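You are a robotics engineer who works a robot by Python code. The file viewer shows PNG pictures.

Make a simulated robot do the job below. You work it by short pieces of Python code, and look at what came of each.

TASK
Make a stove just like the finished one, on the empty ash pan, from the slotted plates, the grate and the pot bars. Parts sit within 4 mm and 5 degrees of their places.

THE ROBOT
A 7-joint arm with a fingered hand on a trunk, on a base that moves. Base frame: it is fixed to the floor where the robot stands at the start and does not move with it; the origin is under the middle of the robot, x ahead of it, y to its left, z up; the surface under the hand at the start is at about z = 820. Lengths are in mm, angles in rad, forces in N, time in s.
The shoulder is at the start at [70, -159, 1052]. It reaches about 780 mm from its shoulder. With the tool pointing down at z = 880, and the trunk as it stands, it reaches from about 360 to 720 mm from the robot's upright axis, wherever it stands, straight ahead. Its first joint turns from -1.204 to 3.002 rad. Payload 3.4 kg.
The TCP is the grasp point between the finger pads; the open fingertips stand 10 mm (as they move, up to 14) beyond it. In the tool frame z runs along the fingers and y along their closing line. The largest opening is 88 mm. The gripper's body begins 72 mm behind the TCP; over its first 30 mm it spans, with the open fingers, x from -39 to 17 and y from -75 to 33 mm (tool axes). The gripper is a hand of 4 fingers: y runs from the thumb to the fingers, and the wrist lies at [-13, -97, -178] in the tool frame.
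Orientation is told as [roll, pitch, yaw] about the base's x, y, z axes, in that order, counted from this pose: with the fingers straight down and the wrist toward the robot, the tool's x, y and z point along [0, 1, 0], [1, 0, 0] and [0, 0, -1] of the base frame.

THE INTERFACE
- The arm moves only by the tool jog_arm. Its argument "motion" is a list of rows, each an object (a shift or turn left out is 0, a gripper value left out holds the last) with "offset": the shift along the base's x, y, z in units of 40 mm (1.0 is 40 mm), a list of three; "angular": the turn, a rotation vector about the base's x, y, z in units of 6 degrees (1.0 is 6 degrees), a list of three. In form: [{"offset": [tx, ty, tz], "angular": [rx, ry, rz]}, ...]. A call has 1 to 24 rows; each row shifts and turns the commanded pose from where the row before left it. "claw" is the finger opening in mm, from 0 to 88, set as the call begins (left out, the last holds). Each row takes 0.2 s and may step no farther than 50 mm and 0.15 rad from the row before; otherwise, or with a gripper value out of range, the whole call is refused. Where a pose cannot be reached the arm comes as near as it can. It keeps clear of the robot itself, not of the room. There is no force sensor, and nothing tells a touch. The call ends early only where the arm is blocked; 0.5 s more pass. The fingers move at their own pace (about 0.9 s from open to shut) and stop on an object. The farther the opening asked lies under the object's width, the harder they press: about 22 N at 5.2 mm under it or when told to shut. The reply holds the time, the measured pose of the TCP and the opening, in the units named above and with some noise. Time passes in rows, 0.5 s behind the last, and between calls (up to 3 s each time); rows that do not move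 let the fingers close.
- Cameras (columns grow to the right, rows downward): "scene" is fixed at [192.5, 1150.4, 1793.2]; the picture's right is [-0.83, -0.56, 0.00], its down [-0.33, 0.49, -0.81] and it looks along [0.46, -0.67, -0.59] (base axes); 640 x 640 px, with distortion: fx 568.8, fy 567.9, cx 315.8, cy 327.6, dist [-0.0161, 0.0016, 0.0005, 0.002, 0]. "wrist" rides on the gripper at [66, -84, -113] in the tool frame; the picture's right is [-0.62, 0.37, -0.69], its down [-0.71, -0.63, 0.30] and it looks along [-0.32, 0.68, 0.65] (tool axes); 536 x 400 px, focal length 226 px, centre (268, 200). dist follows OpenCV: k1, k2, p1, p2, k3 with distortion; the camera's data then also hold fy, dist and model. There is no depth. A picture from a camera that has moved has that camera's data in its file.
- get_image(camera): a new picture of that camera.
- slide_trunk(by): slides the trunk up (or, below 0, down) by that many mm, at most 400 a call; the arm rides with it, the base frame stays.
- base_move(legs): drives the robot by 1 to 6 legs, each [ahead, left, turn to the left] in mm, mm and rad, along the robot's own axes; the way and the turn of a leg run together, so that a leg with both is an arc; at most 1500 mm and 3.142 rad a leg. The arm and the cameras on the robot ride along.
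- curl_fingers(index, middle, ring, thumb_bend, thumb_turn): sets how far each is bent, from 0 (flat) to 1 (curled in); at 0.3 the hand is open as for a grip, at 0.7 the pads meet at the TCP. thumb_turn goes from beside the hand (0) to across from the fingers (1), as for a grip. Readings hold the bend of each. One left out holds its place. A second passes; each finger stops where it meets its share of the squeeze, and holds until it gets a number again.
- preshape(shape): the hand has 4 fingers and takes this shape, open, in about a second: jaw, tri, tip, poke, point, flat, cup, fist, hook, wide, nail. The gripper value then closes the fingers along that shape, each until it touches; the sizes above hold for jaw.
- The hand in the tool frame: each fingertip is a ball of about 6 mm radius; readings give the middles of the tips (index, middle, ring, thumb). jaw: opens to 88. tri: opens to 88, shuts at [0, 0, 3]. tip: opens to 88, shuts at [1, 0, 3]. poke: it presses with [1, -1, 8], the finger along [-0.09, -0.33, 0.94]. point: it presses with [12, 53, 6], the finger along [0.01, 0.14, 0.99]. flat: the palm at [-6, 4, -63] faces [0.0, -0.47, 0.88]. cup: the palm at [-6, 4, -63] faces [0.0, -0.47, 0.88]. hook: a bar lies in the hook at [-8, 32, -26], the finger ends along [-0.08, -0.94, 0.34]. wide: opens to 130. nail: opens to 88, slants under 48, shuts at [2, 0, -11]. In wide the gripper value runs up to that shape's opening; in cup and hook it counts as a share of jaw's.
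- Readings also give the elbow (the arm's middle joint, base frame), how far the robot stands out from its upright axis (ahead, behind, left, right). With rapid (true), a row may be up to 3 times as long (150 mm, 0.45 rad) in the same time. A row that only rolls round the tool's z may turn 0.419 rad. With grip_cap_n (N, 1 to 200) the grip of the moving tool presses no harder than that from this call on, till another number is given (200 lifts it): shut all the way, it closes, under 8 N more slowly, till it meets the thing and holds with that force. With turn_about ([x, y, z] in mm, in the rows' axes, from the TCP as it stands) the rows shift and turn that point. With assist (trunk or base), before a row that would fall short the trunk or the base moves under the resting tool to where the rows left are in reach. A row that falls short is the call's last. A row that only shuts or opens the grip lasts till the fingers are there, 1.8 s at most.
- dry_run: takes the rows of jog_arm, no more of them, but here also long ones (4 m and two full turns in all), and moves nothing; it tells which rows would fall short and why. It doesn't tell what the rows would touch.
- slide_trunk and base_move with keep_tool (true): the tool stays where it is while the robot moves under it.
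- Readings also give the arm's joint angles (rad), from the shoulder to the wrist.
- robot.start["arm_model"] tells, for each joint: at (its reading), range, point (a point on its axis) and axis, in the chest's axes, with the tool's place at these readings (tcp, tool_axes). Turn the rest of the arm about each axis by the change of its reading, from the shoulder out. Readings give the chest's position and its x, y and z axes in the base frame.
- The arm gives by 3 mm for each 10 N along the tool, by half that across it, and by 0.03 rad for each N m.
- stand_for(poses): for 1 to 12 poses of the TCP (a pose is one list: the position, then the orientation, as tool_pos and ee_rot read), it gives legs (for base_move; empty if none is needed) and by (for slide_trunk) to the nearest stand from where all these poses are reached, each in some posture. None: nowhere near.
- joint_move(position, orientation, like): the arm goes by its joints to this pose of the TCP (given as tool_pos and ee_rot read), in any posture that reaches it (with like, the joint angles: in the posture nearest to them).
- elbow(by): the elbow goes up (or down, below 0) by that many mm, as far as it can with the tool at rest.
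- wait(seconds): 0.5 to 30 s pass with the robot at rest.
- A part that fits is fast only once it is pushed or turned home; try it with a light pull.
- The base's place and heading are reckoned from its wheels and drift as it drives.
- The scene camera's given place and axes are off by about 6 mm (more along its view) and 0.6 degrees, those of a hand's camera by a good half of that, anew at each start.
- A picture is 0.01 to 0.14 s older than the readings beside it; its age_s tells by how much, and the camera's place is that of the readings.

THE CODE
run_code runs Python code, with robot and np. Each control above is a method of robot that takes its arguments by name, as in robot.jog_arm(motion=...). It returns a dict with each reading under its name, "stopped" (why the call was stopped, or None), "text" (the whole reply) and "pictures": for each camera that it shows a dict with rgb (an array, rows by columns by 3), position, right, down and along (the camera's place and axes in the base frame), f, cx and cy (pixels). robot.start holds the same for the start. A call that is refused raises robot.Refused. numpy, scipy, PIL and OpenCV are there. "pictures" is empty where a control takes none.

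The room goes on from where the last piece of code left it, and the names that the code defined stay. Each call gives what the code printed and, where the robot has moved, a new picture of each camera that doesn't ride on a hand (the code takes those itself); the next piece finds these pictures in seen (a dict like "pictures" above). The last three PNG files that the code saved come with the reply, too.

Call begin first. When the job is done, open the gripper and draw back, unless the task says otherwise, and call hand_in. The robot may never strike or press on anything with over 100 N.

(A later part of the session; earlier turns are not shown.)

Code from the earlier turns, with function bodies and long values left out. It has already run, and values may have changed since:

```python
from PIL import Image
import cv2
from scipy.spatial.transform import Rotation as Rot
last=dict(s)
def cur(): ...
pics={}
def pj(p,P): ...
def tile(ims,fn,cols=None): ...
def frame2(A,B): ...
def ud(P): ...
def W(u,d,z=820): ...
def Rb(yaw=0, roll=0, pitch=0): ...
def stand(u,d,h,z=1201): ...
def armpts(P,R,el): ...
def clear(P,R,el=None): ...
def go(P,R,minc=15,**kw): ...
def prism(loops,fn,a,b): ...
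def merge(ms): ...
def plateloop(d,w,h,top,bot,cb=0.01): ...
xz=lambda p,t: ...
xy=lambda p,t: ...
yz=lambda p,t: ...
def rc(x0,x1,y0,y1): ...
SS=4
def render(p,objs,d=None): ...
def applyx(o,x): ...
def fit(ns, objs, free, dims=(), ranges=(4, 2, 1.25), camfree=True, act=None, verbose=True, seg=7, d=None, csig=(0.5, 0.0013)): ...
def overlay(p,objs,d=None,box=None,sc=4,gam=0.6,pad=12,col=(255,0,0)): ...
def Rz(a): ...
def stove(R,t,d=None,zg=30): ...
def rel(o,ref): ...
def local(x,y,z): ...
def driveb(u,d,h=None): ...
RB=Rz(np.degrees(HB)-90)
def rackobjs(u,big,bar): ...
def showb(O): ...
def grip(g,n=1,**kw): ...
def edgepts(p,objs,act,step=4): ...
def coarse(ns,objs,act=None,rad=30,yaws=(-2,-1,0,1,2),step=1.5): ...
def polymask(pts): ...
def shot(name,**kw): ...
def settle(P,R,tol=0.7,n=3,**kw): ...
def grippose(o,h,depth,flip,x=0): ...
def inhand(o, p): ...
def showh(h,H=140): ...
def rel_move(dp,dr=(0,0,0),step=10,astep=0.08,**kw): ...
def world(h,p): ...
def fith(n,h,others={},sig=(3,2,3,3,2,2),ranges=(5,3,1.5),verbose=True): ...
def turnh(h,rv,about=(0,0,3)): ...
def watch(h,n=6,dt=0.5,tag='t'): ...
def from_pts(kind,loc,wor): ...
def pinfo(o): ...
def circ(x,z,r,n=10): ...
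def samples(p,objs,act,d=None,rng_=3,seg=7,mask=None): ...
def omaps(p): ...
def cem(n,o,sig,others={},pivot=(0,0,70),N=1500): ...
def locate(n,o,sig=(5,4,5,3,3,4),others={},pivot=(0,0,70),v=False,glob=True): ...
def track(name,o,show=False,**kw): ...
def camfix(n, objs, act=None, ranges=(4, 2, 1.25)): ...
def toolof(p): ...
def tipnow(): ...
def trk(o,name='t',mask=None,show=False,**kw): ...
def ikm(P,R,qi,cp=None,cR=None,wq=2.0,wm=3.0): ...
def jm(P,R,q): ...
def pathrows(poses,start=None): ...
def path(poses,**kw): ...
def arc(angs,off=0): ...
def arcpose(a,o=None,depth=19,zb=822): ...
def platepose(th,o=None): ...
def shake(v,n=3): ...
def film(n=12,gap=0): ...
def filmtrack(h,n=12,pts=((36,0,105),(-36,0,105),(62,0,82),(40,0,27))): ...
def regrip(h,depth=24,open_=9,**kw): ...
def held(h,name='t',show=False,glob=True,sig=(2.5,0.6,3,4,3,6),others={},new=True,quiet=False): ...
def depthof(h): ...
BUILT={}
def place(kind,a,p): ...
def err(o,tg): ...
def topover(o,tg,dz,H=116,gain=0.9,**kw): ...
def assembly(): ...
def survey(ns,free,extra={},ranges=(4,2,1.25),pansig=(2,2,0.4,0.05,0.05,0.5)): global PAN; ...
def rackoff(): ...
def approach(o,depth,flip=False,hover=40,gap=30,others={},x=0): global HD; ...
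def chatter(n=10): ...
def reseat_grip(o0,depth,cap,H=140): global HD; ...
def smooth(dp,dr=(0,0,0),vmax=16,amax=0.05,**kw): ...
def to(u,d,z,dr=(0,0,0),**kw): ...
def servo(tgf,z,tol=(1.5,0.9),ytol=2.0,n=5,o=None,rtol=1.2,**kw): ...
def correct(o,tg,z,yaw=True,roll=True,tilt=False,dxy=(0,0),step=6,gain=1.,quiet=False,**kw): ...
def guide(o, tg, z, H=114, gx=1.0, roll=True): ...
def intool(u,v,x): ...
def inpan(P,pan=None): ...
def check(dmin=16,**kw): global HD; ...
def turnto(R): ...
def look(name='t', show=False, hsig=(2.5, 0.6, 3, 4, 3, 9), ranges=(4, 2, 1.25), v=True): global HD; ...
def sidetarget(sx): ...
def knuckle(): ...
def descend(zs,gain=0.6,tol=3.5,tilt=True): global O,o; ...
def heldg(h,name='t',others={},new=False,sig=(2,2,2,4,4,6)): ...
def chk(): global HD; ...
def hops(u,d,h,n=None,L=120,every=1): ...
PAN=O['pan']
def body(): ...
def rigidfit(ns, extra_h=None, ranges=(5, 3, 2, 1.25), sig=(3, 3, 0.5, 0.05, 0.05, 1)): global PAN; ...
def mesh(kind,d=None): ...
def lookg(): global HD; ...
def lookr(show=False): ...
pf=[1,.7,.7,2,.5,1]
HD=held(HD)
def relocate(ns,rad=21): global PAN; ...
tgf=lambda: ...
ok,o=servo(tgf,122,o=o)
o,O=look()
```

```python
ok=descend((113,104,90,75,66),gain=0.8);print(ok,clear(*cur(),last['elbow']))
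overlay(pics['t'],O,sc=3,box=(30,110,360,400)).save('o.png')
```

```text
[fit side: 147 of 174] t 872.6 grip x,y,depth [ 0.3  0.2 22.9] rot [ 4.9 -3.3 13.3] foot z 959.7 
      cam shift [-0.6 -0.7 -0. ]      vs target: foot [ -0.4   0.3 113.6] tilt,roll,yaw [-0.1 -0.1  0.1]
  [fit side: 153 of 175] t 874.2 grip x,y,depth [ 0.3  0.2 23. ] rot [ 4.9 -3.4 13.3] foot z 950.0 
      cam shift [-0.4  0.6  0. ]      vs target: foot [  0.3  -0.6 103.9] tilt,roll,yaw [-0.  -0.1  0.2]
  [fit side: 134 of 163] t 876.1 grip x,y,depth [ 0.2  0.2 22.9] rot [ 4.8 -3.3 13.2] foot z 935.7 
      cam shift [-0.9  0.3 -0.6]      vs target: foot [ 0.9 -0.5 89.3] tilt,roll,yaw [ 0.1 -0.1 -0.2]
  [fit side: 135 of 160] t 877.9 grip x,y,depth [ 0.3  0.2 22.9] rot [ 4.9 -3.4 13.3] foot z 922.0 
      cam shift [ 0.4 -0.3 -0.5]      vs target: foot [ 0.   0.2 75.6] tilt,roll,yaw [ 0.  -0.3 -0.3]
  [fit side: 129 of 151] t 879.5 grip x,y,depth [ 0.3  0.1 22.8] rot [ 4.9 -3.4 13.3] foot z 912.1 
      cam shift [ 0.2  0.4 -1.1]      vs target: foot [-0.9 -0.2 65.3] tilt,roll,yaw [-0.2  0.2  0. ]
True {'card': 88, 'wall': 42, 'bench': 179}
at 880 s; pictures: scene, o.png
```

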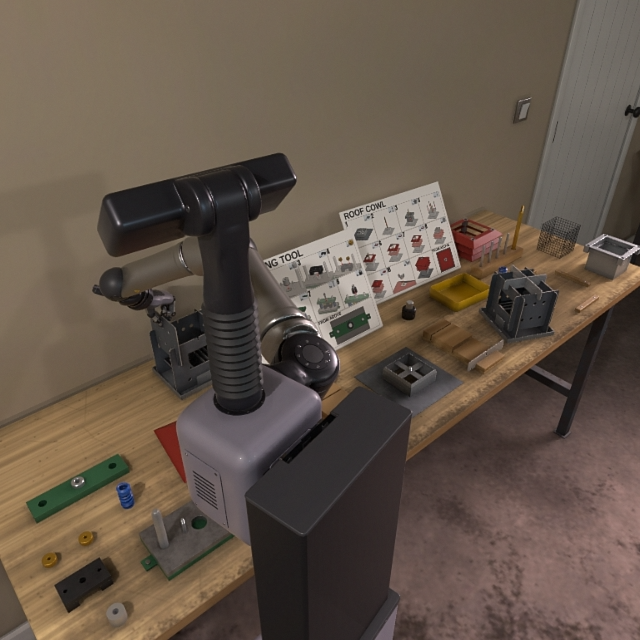

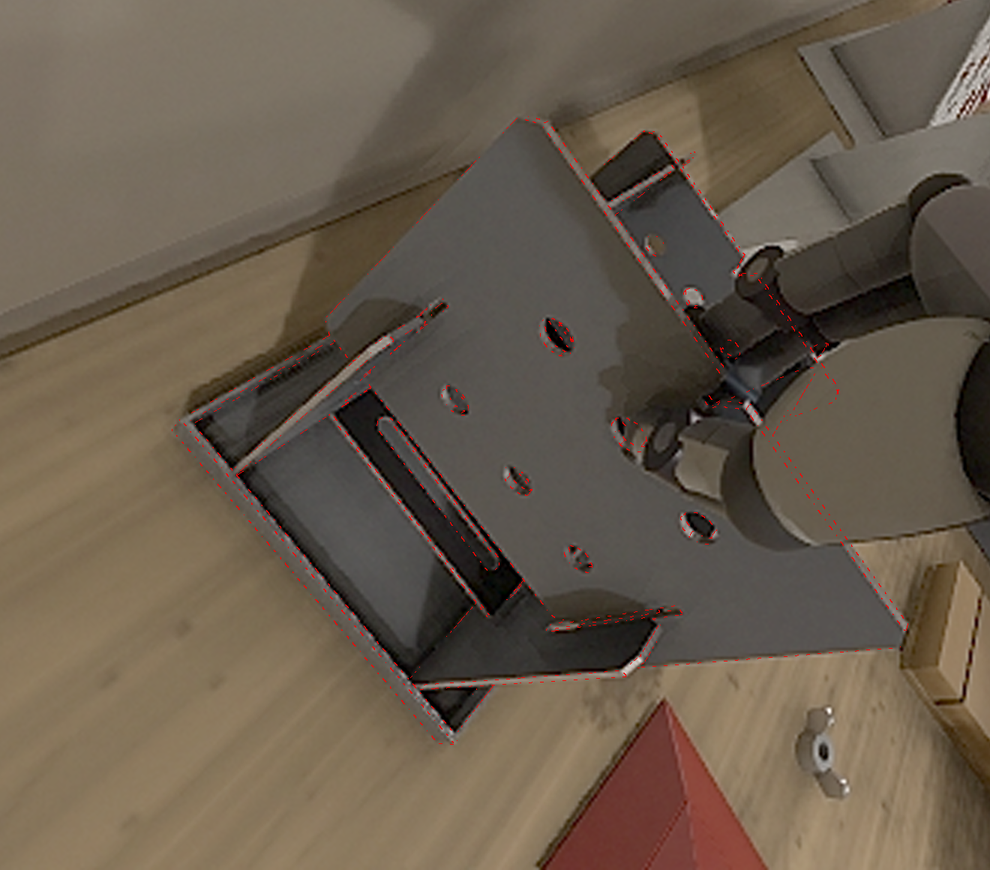

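```python
ok=descend((58,49,36,23,14,5));print(ok,clear(*cur(),last['elbow']))
overlay(pics['t'],O,sc=3,box=(30,110,360,400)).save('o.png')
```

```text
[fit side: 133 of 145] t 881.0 grip x,y,depth [ 0.3  0.2 22.9] rot [ 4.9 -3.5 13.3] foot z 904.7 
      cam shift [ 0.3  0.2 -0.5]      vs target: foot [-0.4 -0.3 58.4] tilt,roll,yaw [-0.2  0.1  0.1]
  [fit side: 123 of 140] t 882.9 grip x,y,depth [ 0.3  0.2 22.9] rot [ 4.8 -3.3 13.3] foot z 894.7 
      cam shift [ 0.4 -0.2 -0.4]      vs target: foot [ 0.1 -0.5 48.7] tilt,roll,yaw [-0.1  0.3  0.1]
  [fit side: 96 of 116] t 884.7 grip x,y,depth [ 0.3  0.2 22.8] rot [ 5.6 -3.4 13.5] foot z 882.1 
      cam shift [ 0.9  0.7 -0.5]      vs target: foot [ 0.2 -0.5 35.9] tilt,roll,yaw [-0.5 -0.3 -0.1]
  [fit side: 124 of 141] t 886.6 grip x,y,depth [ 0.1 -0.  22.6] rot [ 6.3 -2.9 13.4] foot z 869.8 
      cam shift [-0.4  0.6 -0.9]      vs target: foot [-0.1 -1.4 23.3] tilt,roll,yaw [-1.   0.3  0. ]
  [fit side: 125 of 135] t 888.2 grip x,y,depth [ 0.1  0.3 22.6] rot [ 5.3 -2.3 13.5] foot z 859.7 
      cam shift [ 0.5  0.3 -0.4]      vs target: foot [-0.3  0.6 13.8] tilt,roll,yaw [ 0.4  0.6 -0.1]
  [fit side: 129 of 141] t 889.7 grip x,y,depth [-0.   0.2 22.3] rot [ 5.3 -2.9 13.3] foot z 850.1 
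      cam shift [ 0.6  0.2 -0.1]      vs target: foot [0.3 0.7 4.7] tilt,roll,yaw [ 0.4 -0.1 -0. ]
True {'card': 102, 'wall': 41, 'bench': 117}
at 890 s; pictures: scene, o.png
```

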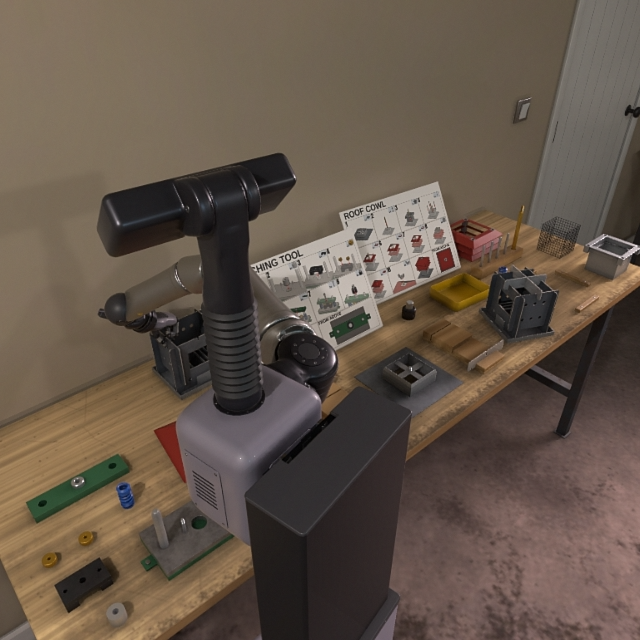

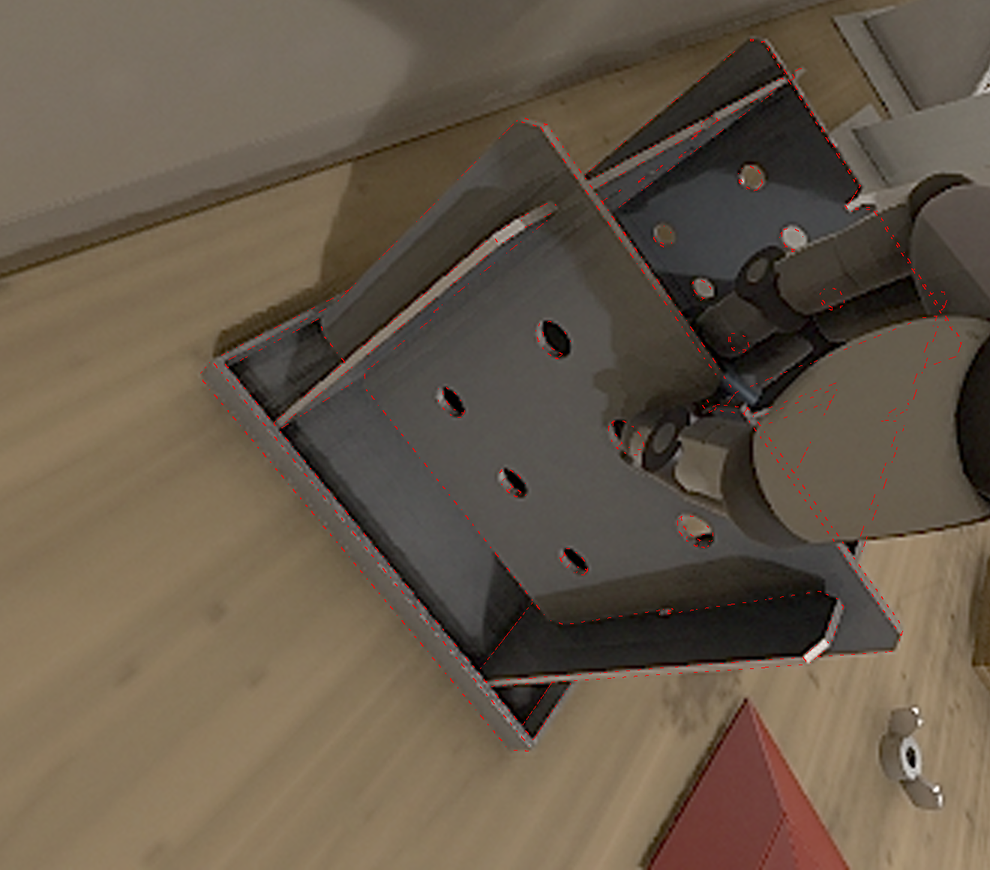

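```python
ok=descend((-1.5,));print(ok)
BUILT['sideL']=('side',PAN[1].T@o[1],PAN[1].T@(o[2]-PAN[2]))
grip(16)
rel_move([0,0,44],step=6);shot('g1',save=False)
grip(45,grip_cap_n=200)
rel_move([0,0,25],step=10);shot('g2',save=False)
rel_move(PAN[1]@[50,-20,0],step=12);shot('g3',save=False)
rel_move(PAN[1]@[0,-40,0],step=12);shot('g4',save=False)
rel_move(PAN[1]@[-50,-30,0],step=12);shot('g5',save=False)
O,cs=survey(['g1','g2','g3','g4','g5'],dict(grate=[2,2,1,1,1,2],back=pf,front=pf,sideR=pf,sideL=pf))
tile([overlay(cs[i],O,sc=2,box=(0,60,400,400)) for i in(2,4)],'o.png')
```

```text
[fit side: 125 of 134] t 891.1 grip x,y,depth [ 0.1  0.2 22.4] rot [ 5.3 -3.  13.4] foot z 846.0 
      cam shift [ 1.   0.6 -0.8]      vs target: foot [-0.1  0.7 -0.1] tilt,roll,yaw [ 0.5 -0.2 -0.1]
True
gap 16.1 bend [0.63, 0.63, 0.96, 0.64, 1.0] tips [[8.4, 13.8, 3.2], [-7.5, 14.2, 3.4], [-20.5, -6.6, -46.8], [-0.2, -14.7, 2.7]]
gap 44.0 bend [0.49, 0.49, 0.95, 0.5, 1.0] tips [[8.2, 29.7, 3.1], [-6.7, 29.3, 3.7], [-20.5, -6.6, -46.8], [-0.1, -30.0, 2.9]]
pan [1129.4   353.24  820.03] [645.11 580.24] -107.04
   back foot [-0.  49.9  1.6] top [  0.1  50.  141.6] rpy [  0.   -0.1 179.7]
   front foot [ -0.5 -49.9   1.7] top [ -0.3 -49.6 141.7] rpy [-0.1  0.1  0.3]
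   sideR foot [61.9  0.5 25.7] top [ 60.9   0.1 141.7] rpy [  0.5   0.2 -90.7]
   grate foot [-0.6  0.5 42.2] top [-0.6  0.5 42.2] rpy [-0.1 -0.3 -1.1]
   sideL foot [-61.6   0.4  25.6] top [-61.6   0.5 141.6] rpy [ -0.   -0.  -90.3]
at 903 s; pictures: scene, o.png
```

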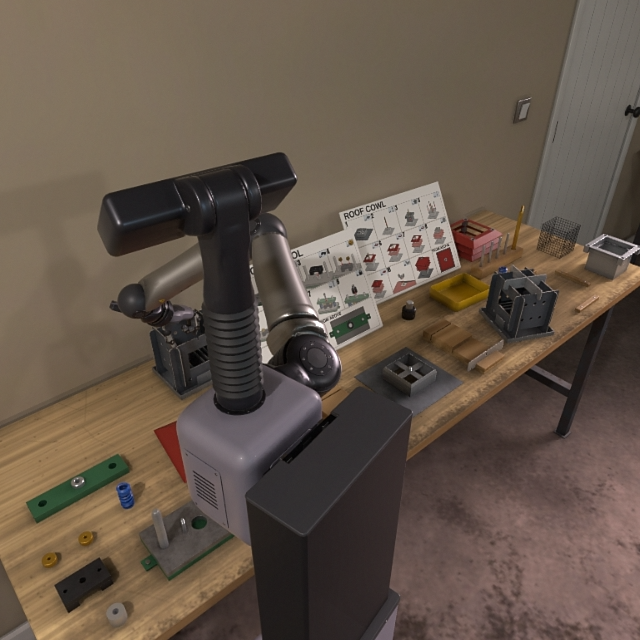

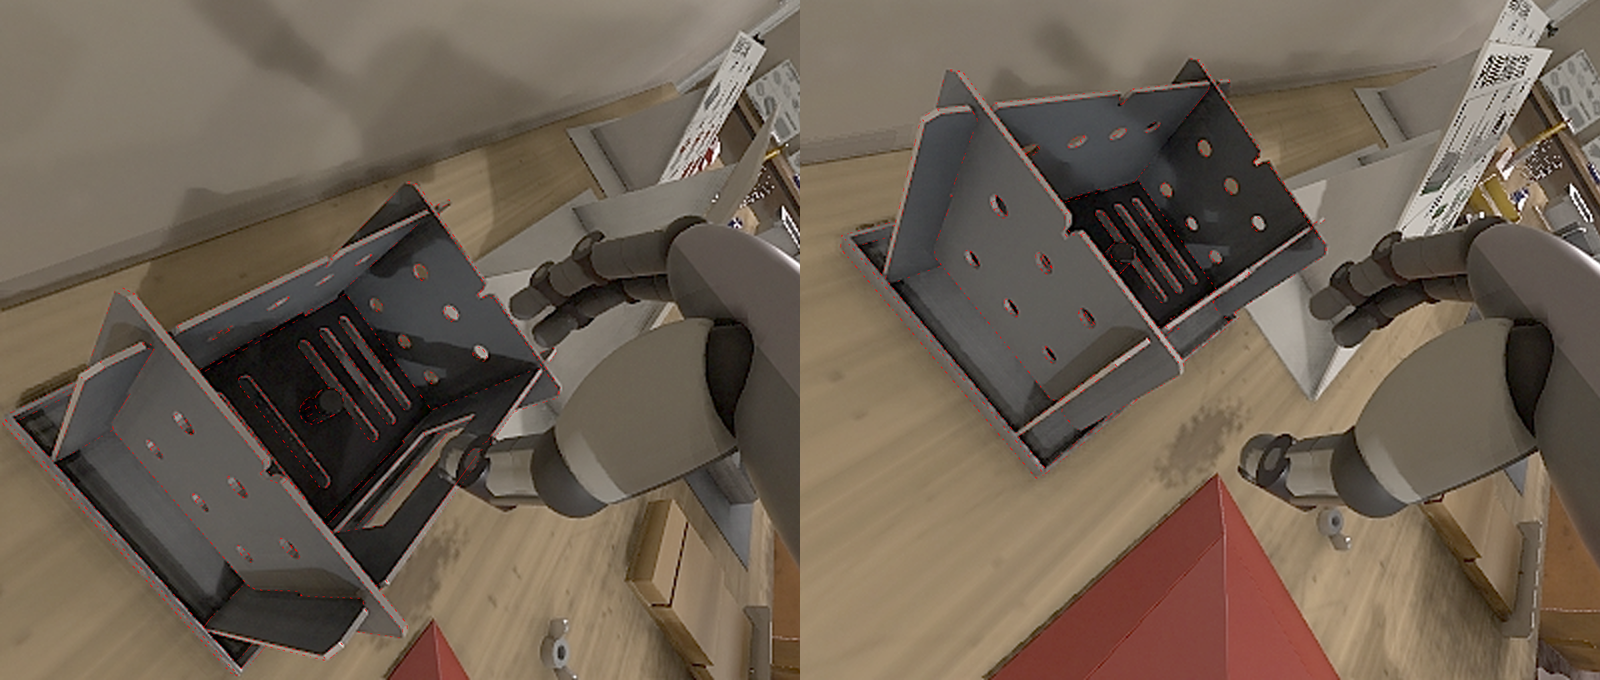

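```python
rel_move([0,0,25],step=12)
go(W(735,440,1040),Rb(-45),step=25)
go(W(760,430,1040),Rb(9),step=25)
driveb(850,-190,0)
print(ud(cur()[0]),cur()[0][2],last['joint angles'],clear(*cur(),last['elbow']),ud(last['elbow']),turnto(Rb(0)))
driveb(235,-320,0)
print(ud(cur()[0]),cur()[0][2])
grip(70)
go(W(42,140,960),Rb(0),step=20);shot('r1',save=False)
go(W(42,70,940),Rb(0),step=20);shot('r2',save=False)
go(W(42,110,915),Rb(0),step=20);shot('r3',save=False)
tile([Image.fromarray(((pics[n]['rgb']/255.)**.6*255).astype(np.uint8)).resize((804,600),Image.LANCZOS) for n in('r1','r2','r3')],'o.png',2)
```

```text
at [1019.7  476.8 1040.2] [  0.23   0.52 -60.5 ] err [-0.77  0.96 -0.2 ] [-0.56 -0.05 -0.16] gap 44.1
   clear {'card': 130, 'wall': 204, 'bench': 210} q [2.424, 0.85, 0.634, 2.128, 1.319, 1.398, -1.047]
at [1015.   505.9 1039. ] [-0.11 -0.06 -6.59] err [ 1.05 -1.36  1.  ] [ 0.12  0.04 -0.07] gap 44.0
   clear {'card': 178, 'wall': 198, 'bench': 209} q [2.578, 1.155, 0.52, 2.265, 1.169, 0.953, -1.957]
q [2.578, 1.155, 0.52, 2.267, 1.161, 0.951, -1.95] elbow [483.8, 323.7, 1295.8] chest [443.3, 756.4, 1200.7] base [444.9, 760.2, -0.276]
tool [828.3, 440.8, 1039.6] [ -0.23  -0.46 -17.3 ]
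[648.13 266.64] 1039.6 [2.578, 1.155, 0.52, 2.267, 1.161, 0.951, -1.95] {'card': 199, 'wall': 362, 'bench': 209} [442.35 -33.5 ] [0.35 0.37 1.64]
q [2.578, 1.157, 0.518, 2.267, 1.161, 0.951, -1.951] elbow [188.8, -235.4, 1291.5] chest [148.5, 197.3, 1199.8] base [148.7, 199.3, -0.277]
tool [533.6, -120.5, 1039.8] [ -0.11  -0.46 -17.36]
[ 28.03 134.39] 1039.8
gap 68.1 bend [0.39, 0.38, 0.95, 0.4, 0.99] tips [[7.8, 41.7, 2.7], [-6.9, 39.9, 3.1], [-20.5, -6.6, -46.8], [-0.3, -41.1, 1.3]]
at [ 545.5 -105.5  959.7] [  0.4    0.23 -15.93] err [-2.58 -3.09  0.3 ] [-0.45 -0.11  0.27] gap 68.0
   clear {'card': 262, 'wall': 486, 'bench': 129} q [2.286, 1.03, 0.522, 2.21, 0.869, 0.805, -1.689]
at [475.1 -91.2 940.6] [ -0.06  -0.29 -15.41] err [ 0.41  1.51 -0.6 ] [ 0.13  0.26 -0.25] gap 68.0
   clear {'card': 318, 'wall': 558, 'bench': 110} q [2.354, 1.283, 0.375, 2.463, 0.634, 0.949, -1.676]
at [ 515.8 -101.7  914.7] [ -0.06  -0.06 -15.41] err [-1.77  1.21  0.3 ] [ 0.07  0.04 -0.25] gap 68.0
   clear {'card': 270, 'wall': 516, 'bench': 85} q [2.169, 1.087, 0.475, 2.279, 0.602, 0.826, -1.543]
at 921 s; pictures: scene, o.png
```

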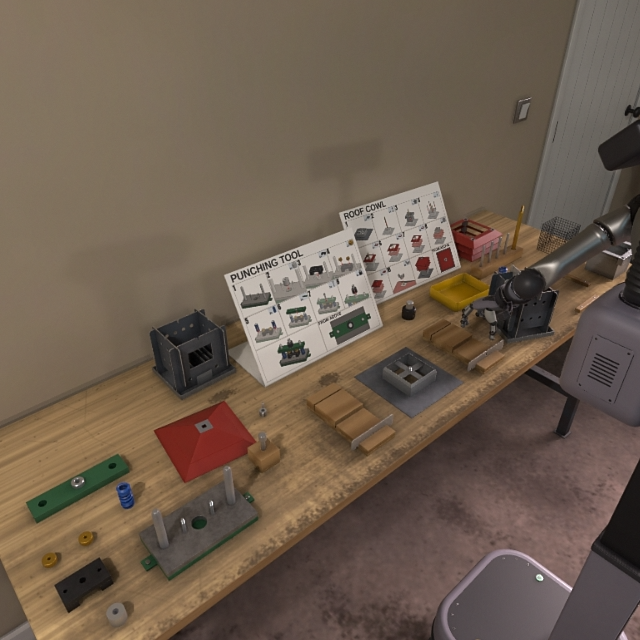

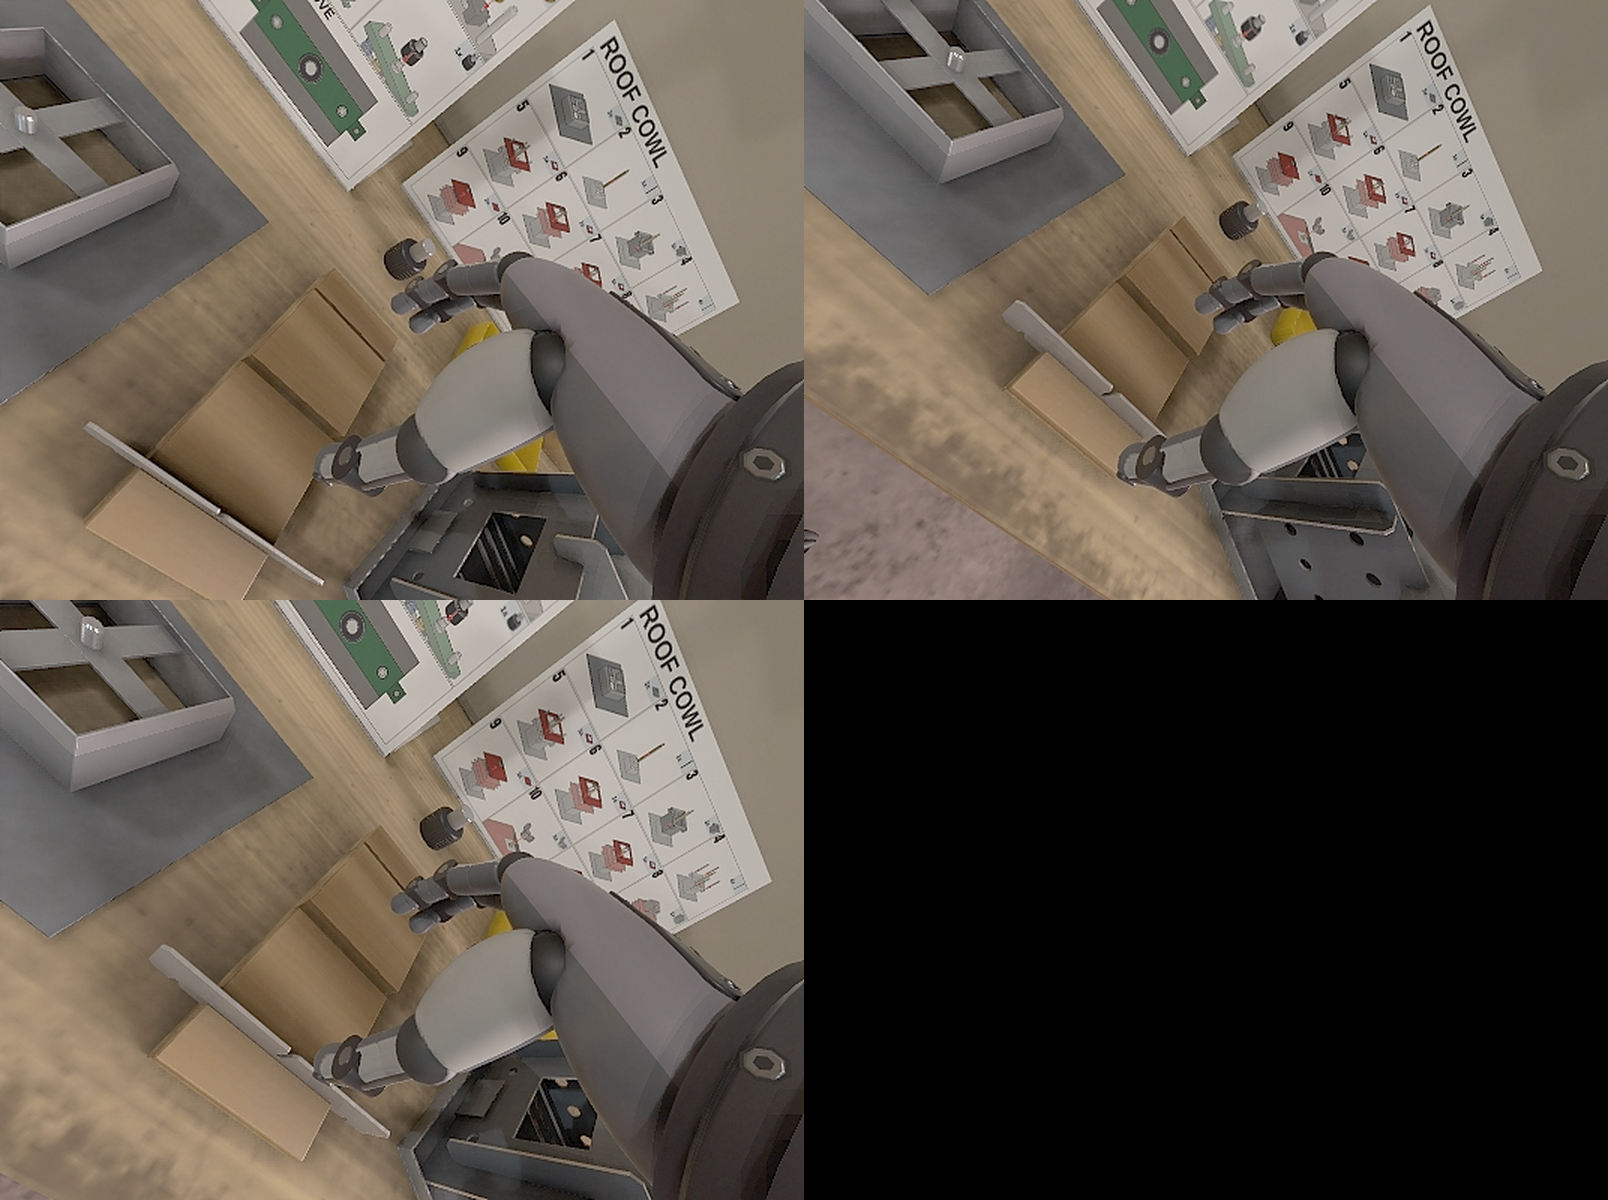

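```python
go(W(10,40,900),Rb(0),step=20);shot('r4',save=False)
go(W(0,85,900),Rb(0),step=20);shot('r5',save=False)
ns=['r1','r2','r3','r4','r5']
g=dict(bar=('lbar',RB@Rot.from_euler('xyz',[5,0,-1.7],degrees=True).as_matrix(),W(40,82,826.8)))
g=coarse(ns,g,rad=21,yaws=(-2,-1,0,1,2))
R4,dd,cs=fit(ns,g,dict(bar=[3,3,2,5,1,2]),ranges=(6,4,2,1.25));showb(R4)
R4,dd,cs=fit(ns,R4,dict(bar=[3,3,2,5,1,2]),ranges=(3,2,1.25),dims=('Lw',));showb(R4)
tile([overlay(cs[i],R4,sc=4,pad=20) for i in(1,2,3,4)],'o.png',2)
```

```text
at [ 436.5 -114.1  899.1] [ -0.34   0.11 -15.87] err [1.48 1.69 0.9 ] [ 0.3  -0.2   0.21] gap 68.0
   clear {'card': 342, 'wall': 589, 'bench': 69} q [2.367, 1.669, 0.248, 2.471, 0.487, 0.979, -1.969]
at [ 478.7 -134.3  899.5] [  0.06   0.   -15.93] err [-0.09  0.11  0.5 ] [-0.06  0.02  0.27] gap 68.0
   clear {'card': 303, 'wall': 543, 'bench': 69} q [2.309, 1.325, 0.284, 2.313, 0.538, 0.794, -1.714]
coarse [-1.5 -6.   0. ] 0 score 303.0 next 264.0
n [62, 51, 53, 67, 82] med 0.14 inl 0.88
   bar d [ 0.39 -3.2   1.03 -4.84 -0.05 -0.04] sd [0.28 0.28 0.45 0.13 0.17 0.07]
bar [33.54 79.02] 827.5 [ 0.16 -0.05 -1.74]
n [67, 53, 54, 65, 78] med 0.13 inl 0.88
   bar d [ 0.27  0.11 -0.29  0.04  0.02  0.02] sd [0.37 0.37 0.76 0.13 0.17 0.07]
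   {'Lw': (78.33, 0.36)}
bar [33.27 79.13] 827.3 [ 0.2  -0.02 -1.73]
at 925 s; pictures: scene, o.png
```

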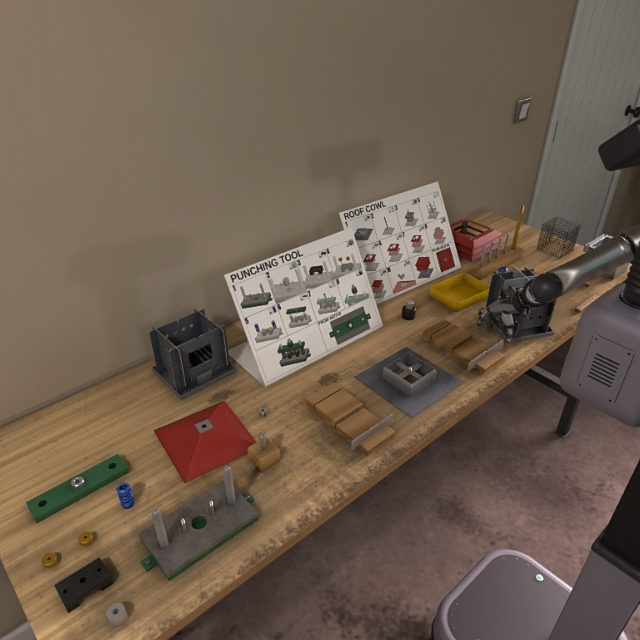

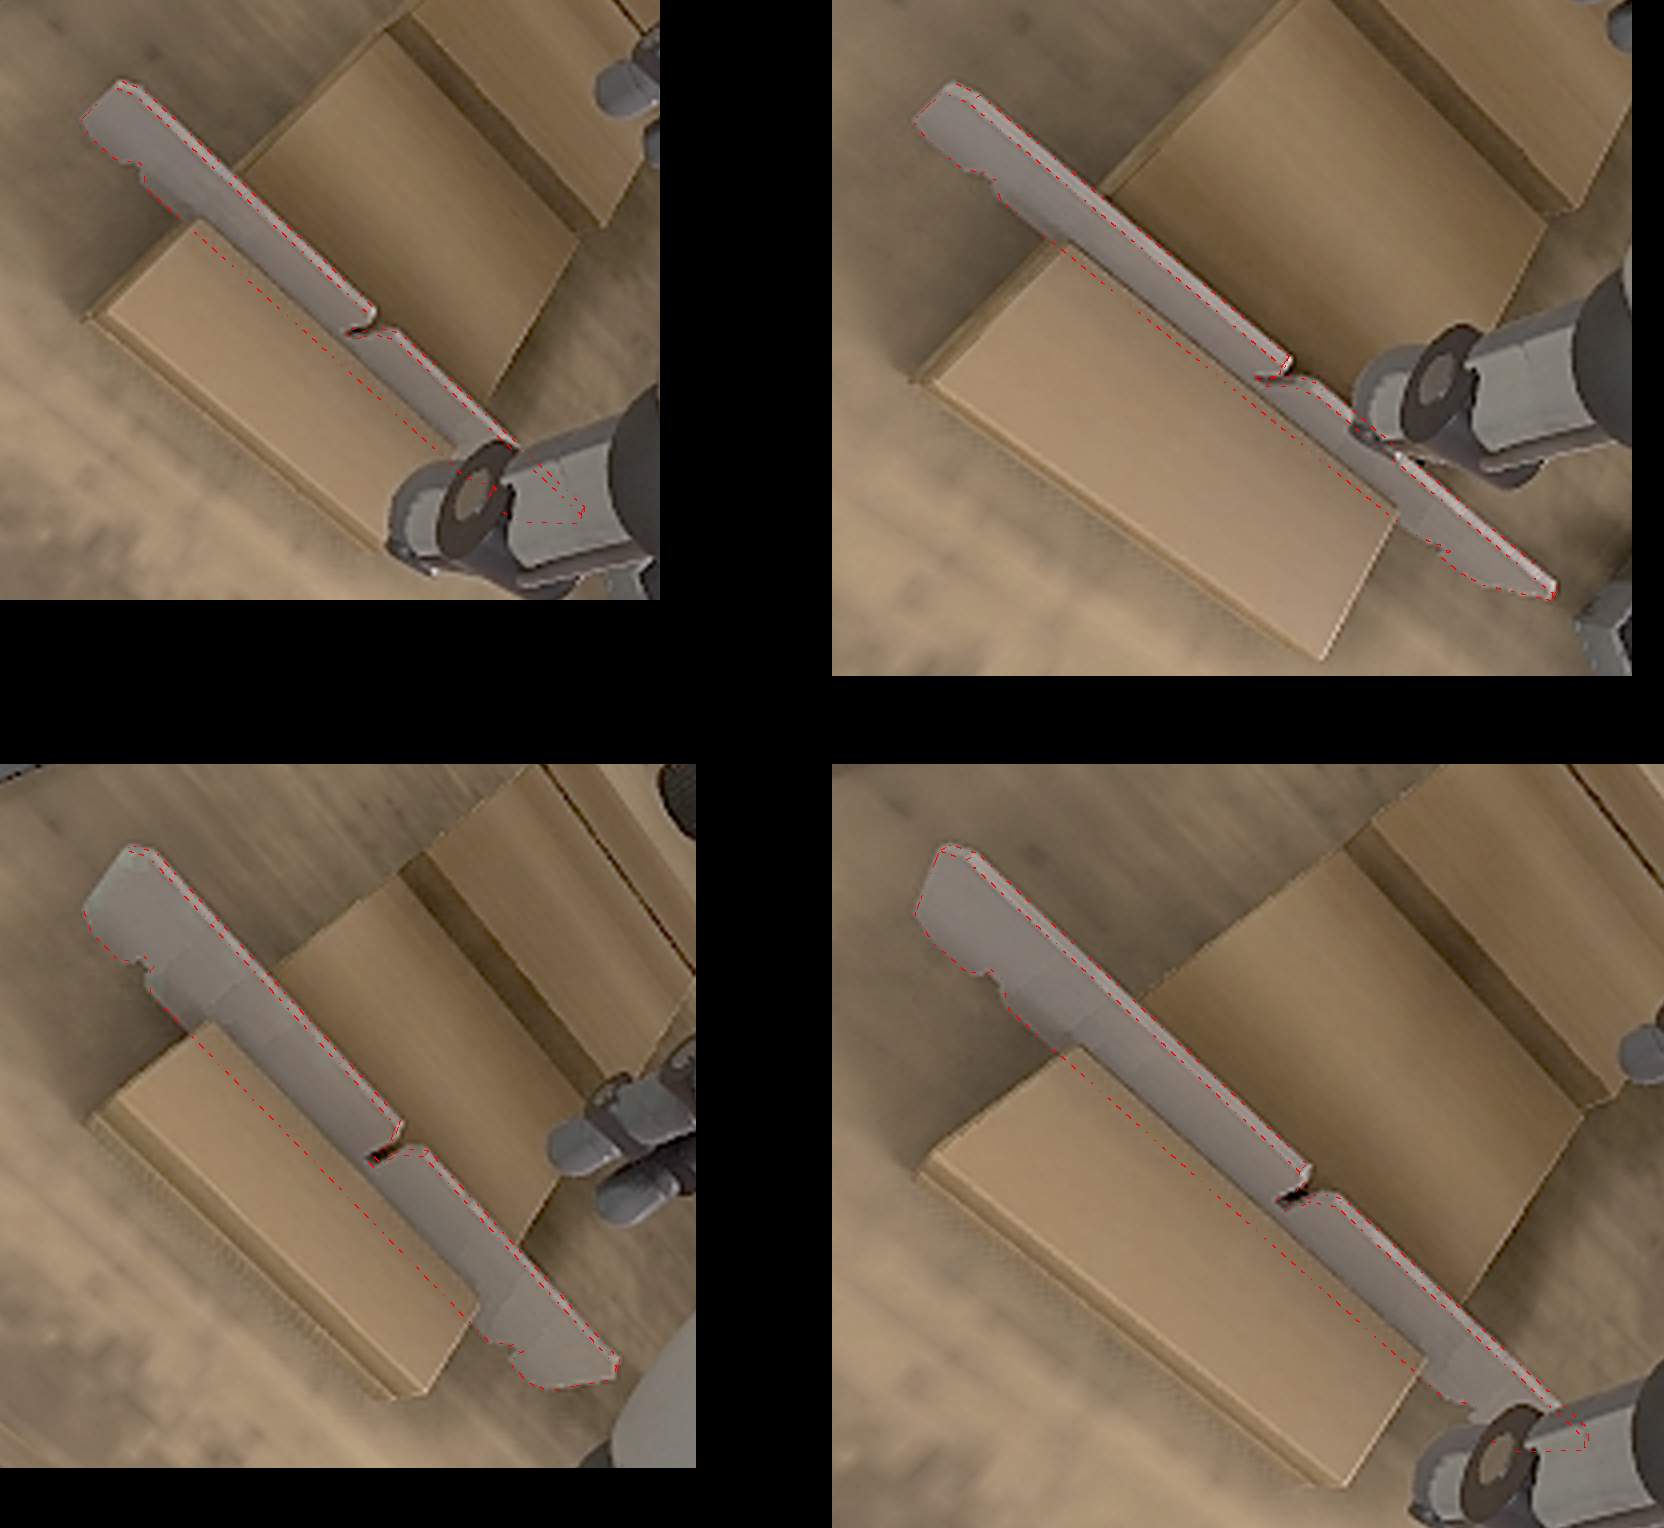

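```python
def ray(p,px):
    v=p['R']@np.array([(px[0]-268)/226,(px[1]-200)/226,1.]);return v/np.linalg.norm(v)
ob=R4['bar']
# rectified views of horizontal planes at several heights: rack top edges coincide across pictures at the true height
def hview(p,z,c,half=(60,45),sc=4):
    xs=np.arange(-half[0],half[0],1/sc);ys=np.arange(half[1],-half[1],-1/sc);X,Y=np.meshgrid(xs,ys)
    P=c+X[...,None]*ob[1][:,0]*[1,1,0]+Y[...,None]*ob[1][:,1]*[1,1,0];P[...,2]=z
    g=pj(p,P.reshape(-1,3)).reshape(X.shape+(2,)).astype(np.float32);return cv2.remap(p['rgb'],g[...,0],g[...,1],cv2.INTER_CUBIC)
ims=[]
for z in (832,835,838,841):
    a=[cv2.cvtColor(hview(cs[i],z,ob[2]),cv2.COLOR_RGB2GRAY).astype(float) for i in(0,2,3)]
    a=np.stack([np.clip((x/np.median(x))**1.2*140,0,255) for x in a],2).astype(np.uint8);ims.append(Image.fromarray(a))
tile(ims,'o.png',2)
```

```text
at 925 s; pictures: o.png
```

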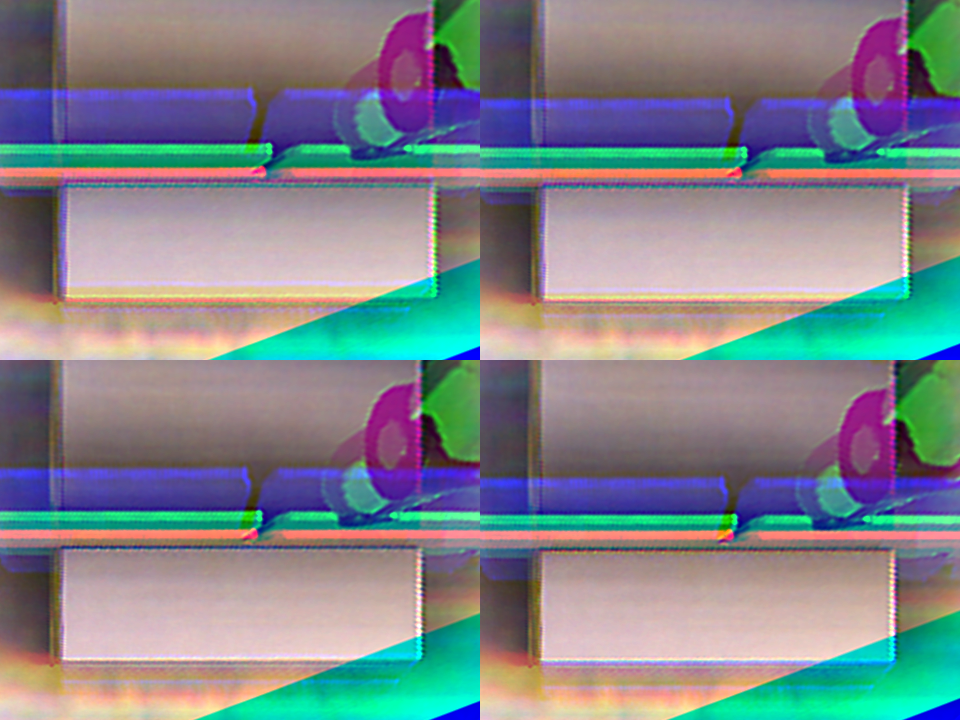

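```python
ob2=approach(R4['bar'],8.5,gap=22)
p=pics['t'];overlay(p,dict(h=ob2),sc=3,box=(50,110,360,380)).save('o.png');print(last['fingertips'],ud(cur()[0]),cur()[0][2]);showb(dict(b=ob2))
```

```text
gap 21.3 bend [0.6, 0.6, 0.95, 0.6, 1.0] tips [[7.6, 15.8, 4.0], [-6.3, 17.0, 3.3], [-20.5, -6.6, -46.8], [-0.4, -16.6, 2.0]]
at [ 480.7 -100.7  890.2] [  0.11   0.   -17.13] err [ 0.91  0.24 -0.95] [-0.19 -0.15 -0.26] gap 21.6
   clear {'card': 301, 'wall': 550, 'bench': 60} q [2.119, 1.176, 0.414, 2.353, 0.431, 0.881, -1.463]
at [481.6 -97.9 855.6] [ -0.06  -0.29 -17.13] err [ 0.12 -2.6  -0.85] [ 0.06  0.08 -0.26] gap 21.6
  [fit lbar: 55 of 63] grip point in tool [-1.92  0.15  3.71]
  [fit lbar: 60 of 68] grip point in tool [ 0.31 -0.77 -0.14]
[[7.9, 17.0, 2.8], [-6.3, 17.0, 3.3], [-20.9, -5.5, -45.9], [-0.2, -18.9, 2.5]] [32.91 78.8 ] 852.0
b [34.03 78.01] 827.5 [ 0.14 -0.06 -1.8 ]
at 930 s; pictures: scene, o.png
```

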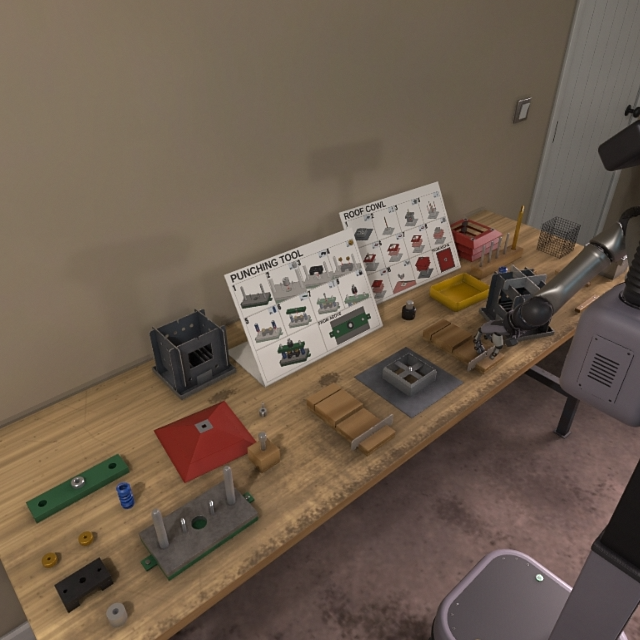

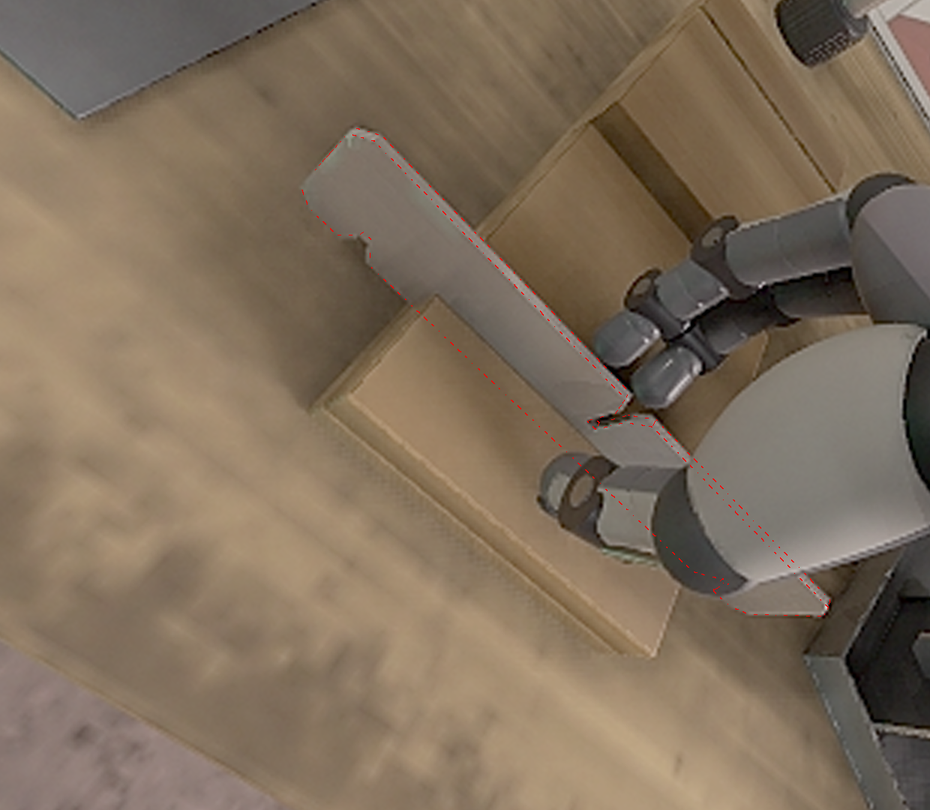

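```python
rel_move([0,0,-2],step=2);p=shot('t',save=False);ob2=locate('t',ob2,glob=False);HD=inhand(ob2,p);print('grip point in tool',HD[2]+HD[1]@[0,0,32-10])
grip(0,grip_cap_n=10)
HD=held(HD,sig=(1.5,.6,1.5,3,1.5,4))
rel_move([0,0,6],step=3);HD=held(HD,sig=(1.5,.6,2,4,2,6))
rel_move([0,0,12],step=4);HD=held(HD,sig=(1.5,.6,2,5,3,9))
overlay(pics['t'],dict(h=world(HD,pics['t'])),sc=3,box=(50,110,360,380)).save('o.png')
```

```text
[fit lbar: 51 of 62] grip point in tool [ 0.11 -0.59 -0.15]
gap 0.0 bend [0.71, 0.71, 0.97, 0.72, 1.0] tips [[7.7, 3.2, 2.9], [-8.5, 4.0, 4.0], [-20.9, -5.4, -48.1], [0.5, -0.8, 1.0]]
  [fit lbar: 56 of 64] t 933.6 grip x,y,depth [ 0.3  2.8 12.1] rot [-3.6 -0.3  0.5] foot z 828.0 [ 7.2  3.3  2.8 -7.8  2.6  3.5 -0.3 -1.8  0.8]
  [fit lbar: 62 of 75] t 934.8 grip x,y,depth [-0.1  2.2 11.8] rot [-4.  -4.   0.9] foot z 829.8 [ 7.2  3.3  2.8 -7.8  2.6  3.5  1.  -2.4  1.7]
  [fit lbar: 65 of 70] t 936.3 grip x,y,depth [ 0.6  3.2 11. ] rot [-8.2 -5.  -1.9] foot z 842.9 [ 7.1  2.7  3.5 -8.6  2.3  2.4  0.1 -2.1  0.5]
at 936 s; pictures: scene, o.png
```

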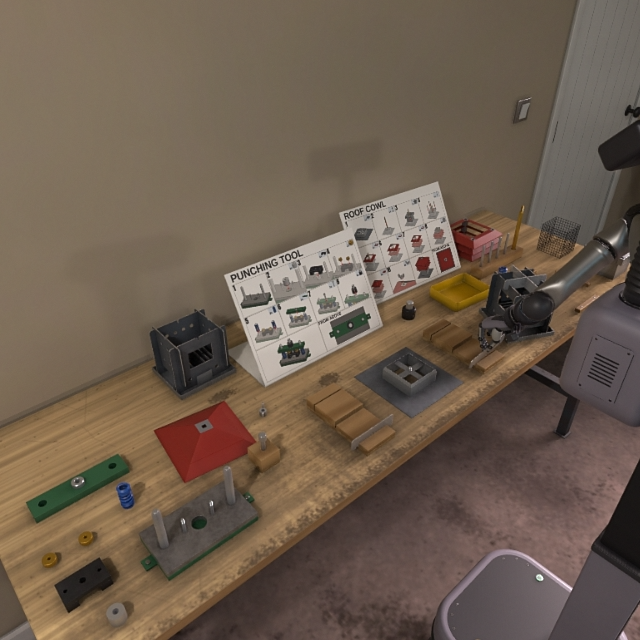

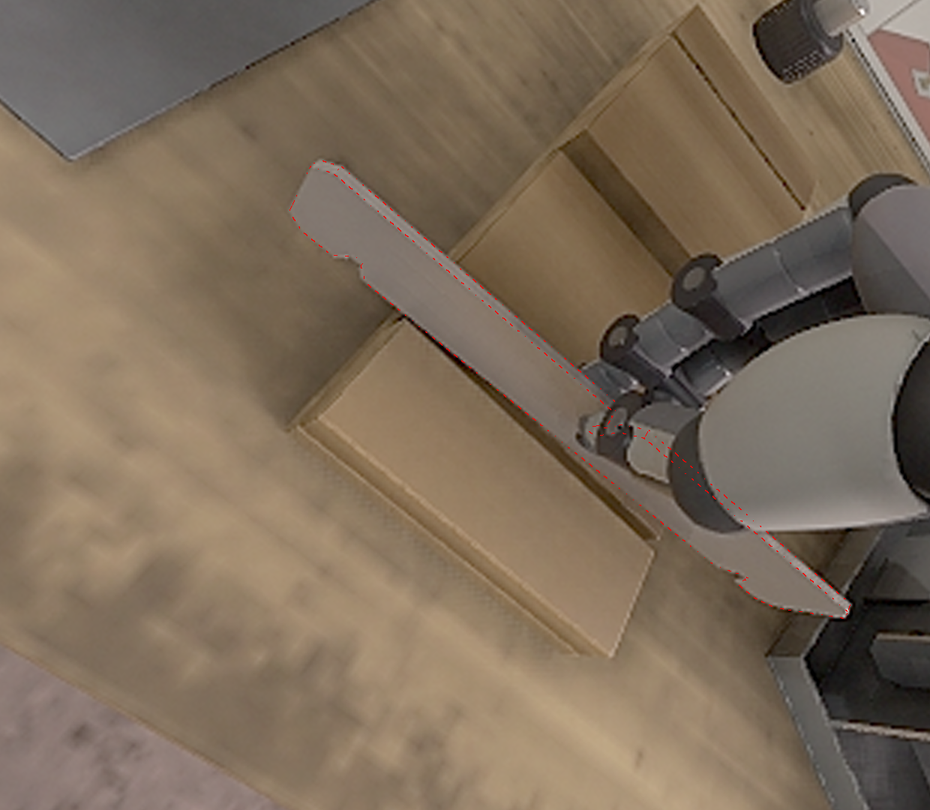

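```python
def lookb(sig=(1.5,.8,2,4,3,5),others={}):
    global HD
    p=shot('t',save=False);o=locate('t',world(HD,p),sig=sig,pivot=(0,0,21),others=others);HD=inhand(o,p)
    tp=p['tips'];l=[HD[1].T@(tp[i]-HD[2]) for i in(0,1,3)];print('t',last['t'],'tips in bar (x,y,depth)',[(round(v[0],1),round(v[1],1),round(32-v[2],1)) for v in np.array(l).tolist()]);return o
o=lookb();err(o,ob2)
correct(o,ob2,14,tilt=True,step=2);o=lookb();err(o,ob2)
overlay(pics['t'],dict(h=o),sc=3,box=(50,110,360,380)).save('o.png')
```

```text
[fit lbar: 63 of 72] t 936.8 tips in bar (x,y,depth) [(-7.0, 6.0, 13.2), (8.7, 5.1, 13.3), (0.0, 1.4, 10.1)]
      vs target: foot [ 1.4  1.9 16.3] tilt,roll,yaw [ 8.5 -4.2  2.6]
  [fit lbar: 57 of 73] t 939.2 tips in bar (x,y,depth) [(-7.3, 6.2, 13.7), (8.4, 5.1, 13.6), (-0.3, 1.5, 10.5)]
      vs target: foot [-0.1 -0.5 14.1] tilt,roll,yaw [0.6 0.1 0.4]
at 939 s; pictures: scene, o.png
```

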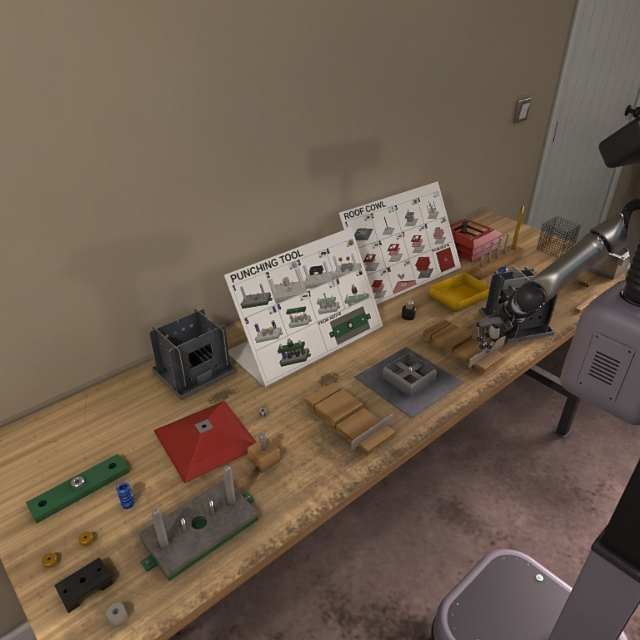

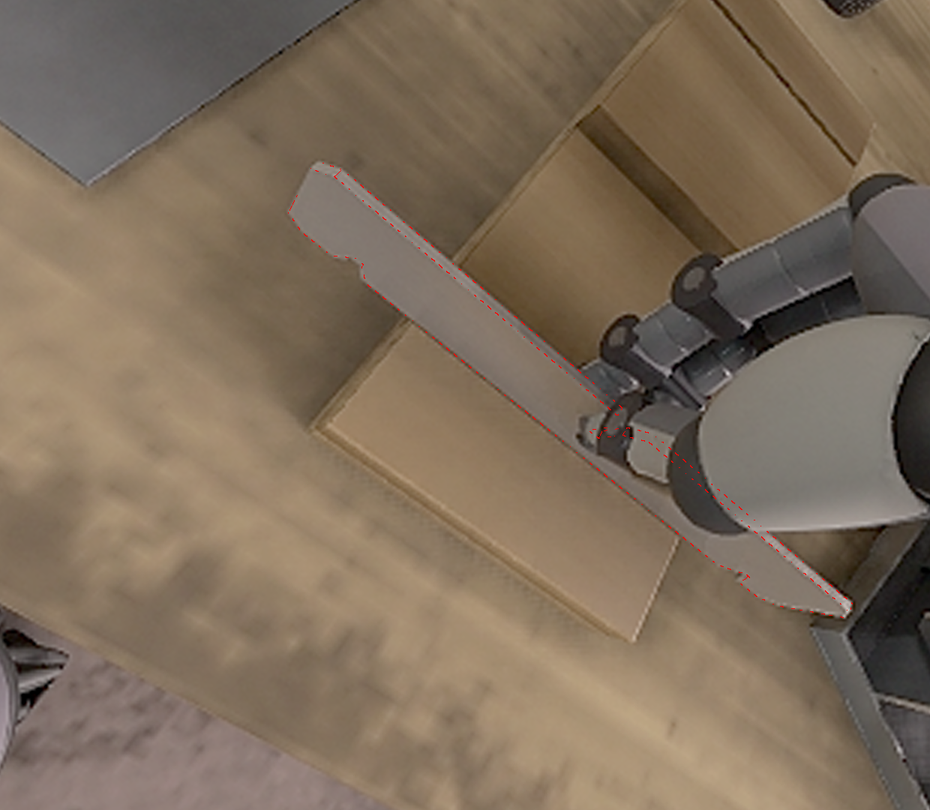

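```python
for z in (10.5,7,3.5,0.5):
    correct(o,ob2,z,tilt=True,step=2,gain=0.6);o=lookb();t,r=err(o,ob2)
    if t[2]-z>2.2: print('held up');break
overlay(pics['t'],dict(h=o),sc=3,box=(50,110,360,380)).save('o.png')
```

```text
[fit lbar: 60 of 70] t 940.4 tips in bar (x,y,depth) [(-7.1, 6.1, 13.7), (8.6, 5.0, 13.7), (-0.1, 1.6, 10.4)]
      vs target: foot [ 0.4 -0.  11.1] tilt,roll,yaw [ 1.9 -0.   0.1]
  [fit lbar: 58 of 62] t 941.8 tips in bar (x,y,depth) [(-7.2, 6.2, 13.6), (8.5, 5.1, 13.6), (-0.2, 1.6, 10.3)]
      vs target: foot [0.  0.4 6. ] tilt,roll,yaw [0.5 0.  0.2]
  [fit lbar: 56 of 61] t 943.1 tips in bar (x,y,depth) [(-6.8, 5.3, 13.9), (7.0, 5.2, 13.3), (-0.3, 2.2, 10.7)]
      vs target: foot [-0.1  0.5  5.1] tilt,roll,yaw [ 3.1 -0.4  0.2]
  [fit lbar: 59 of 71] t 944.7 tips in bar (x,y,depth) [(-7.6, 6.1, 14.2), (6.3, 5.3, 15.1), (-0.2, 2.2, 11.5)]
      vs target: foot [0.1 0.2 1.1] tilt,roll,yaw [2.7 0.2 0.3]
at 945 s; pictures: scene, o.png
```

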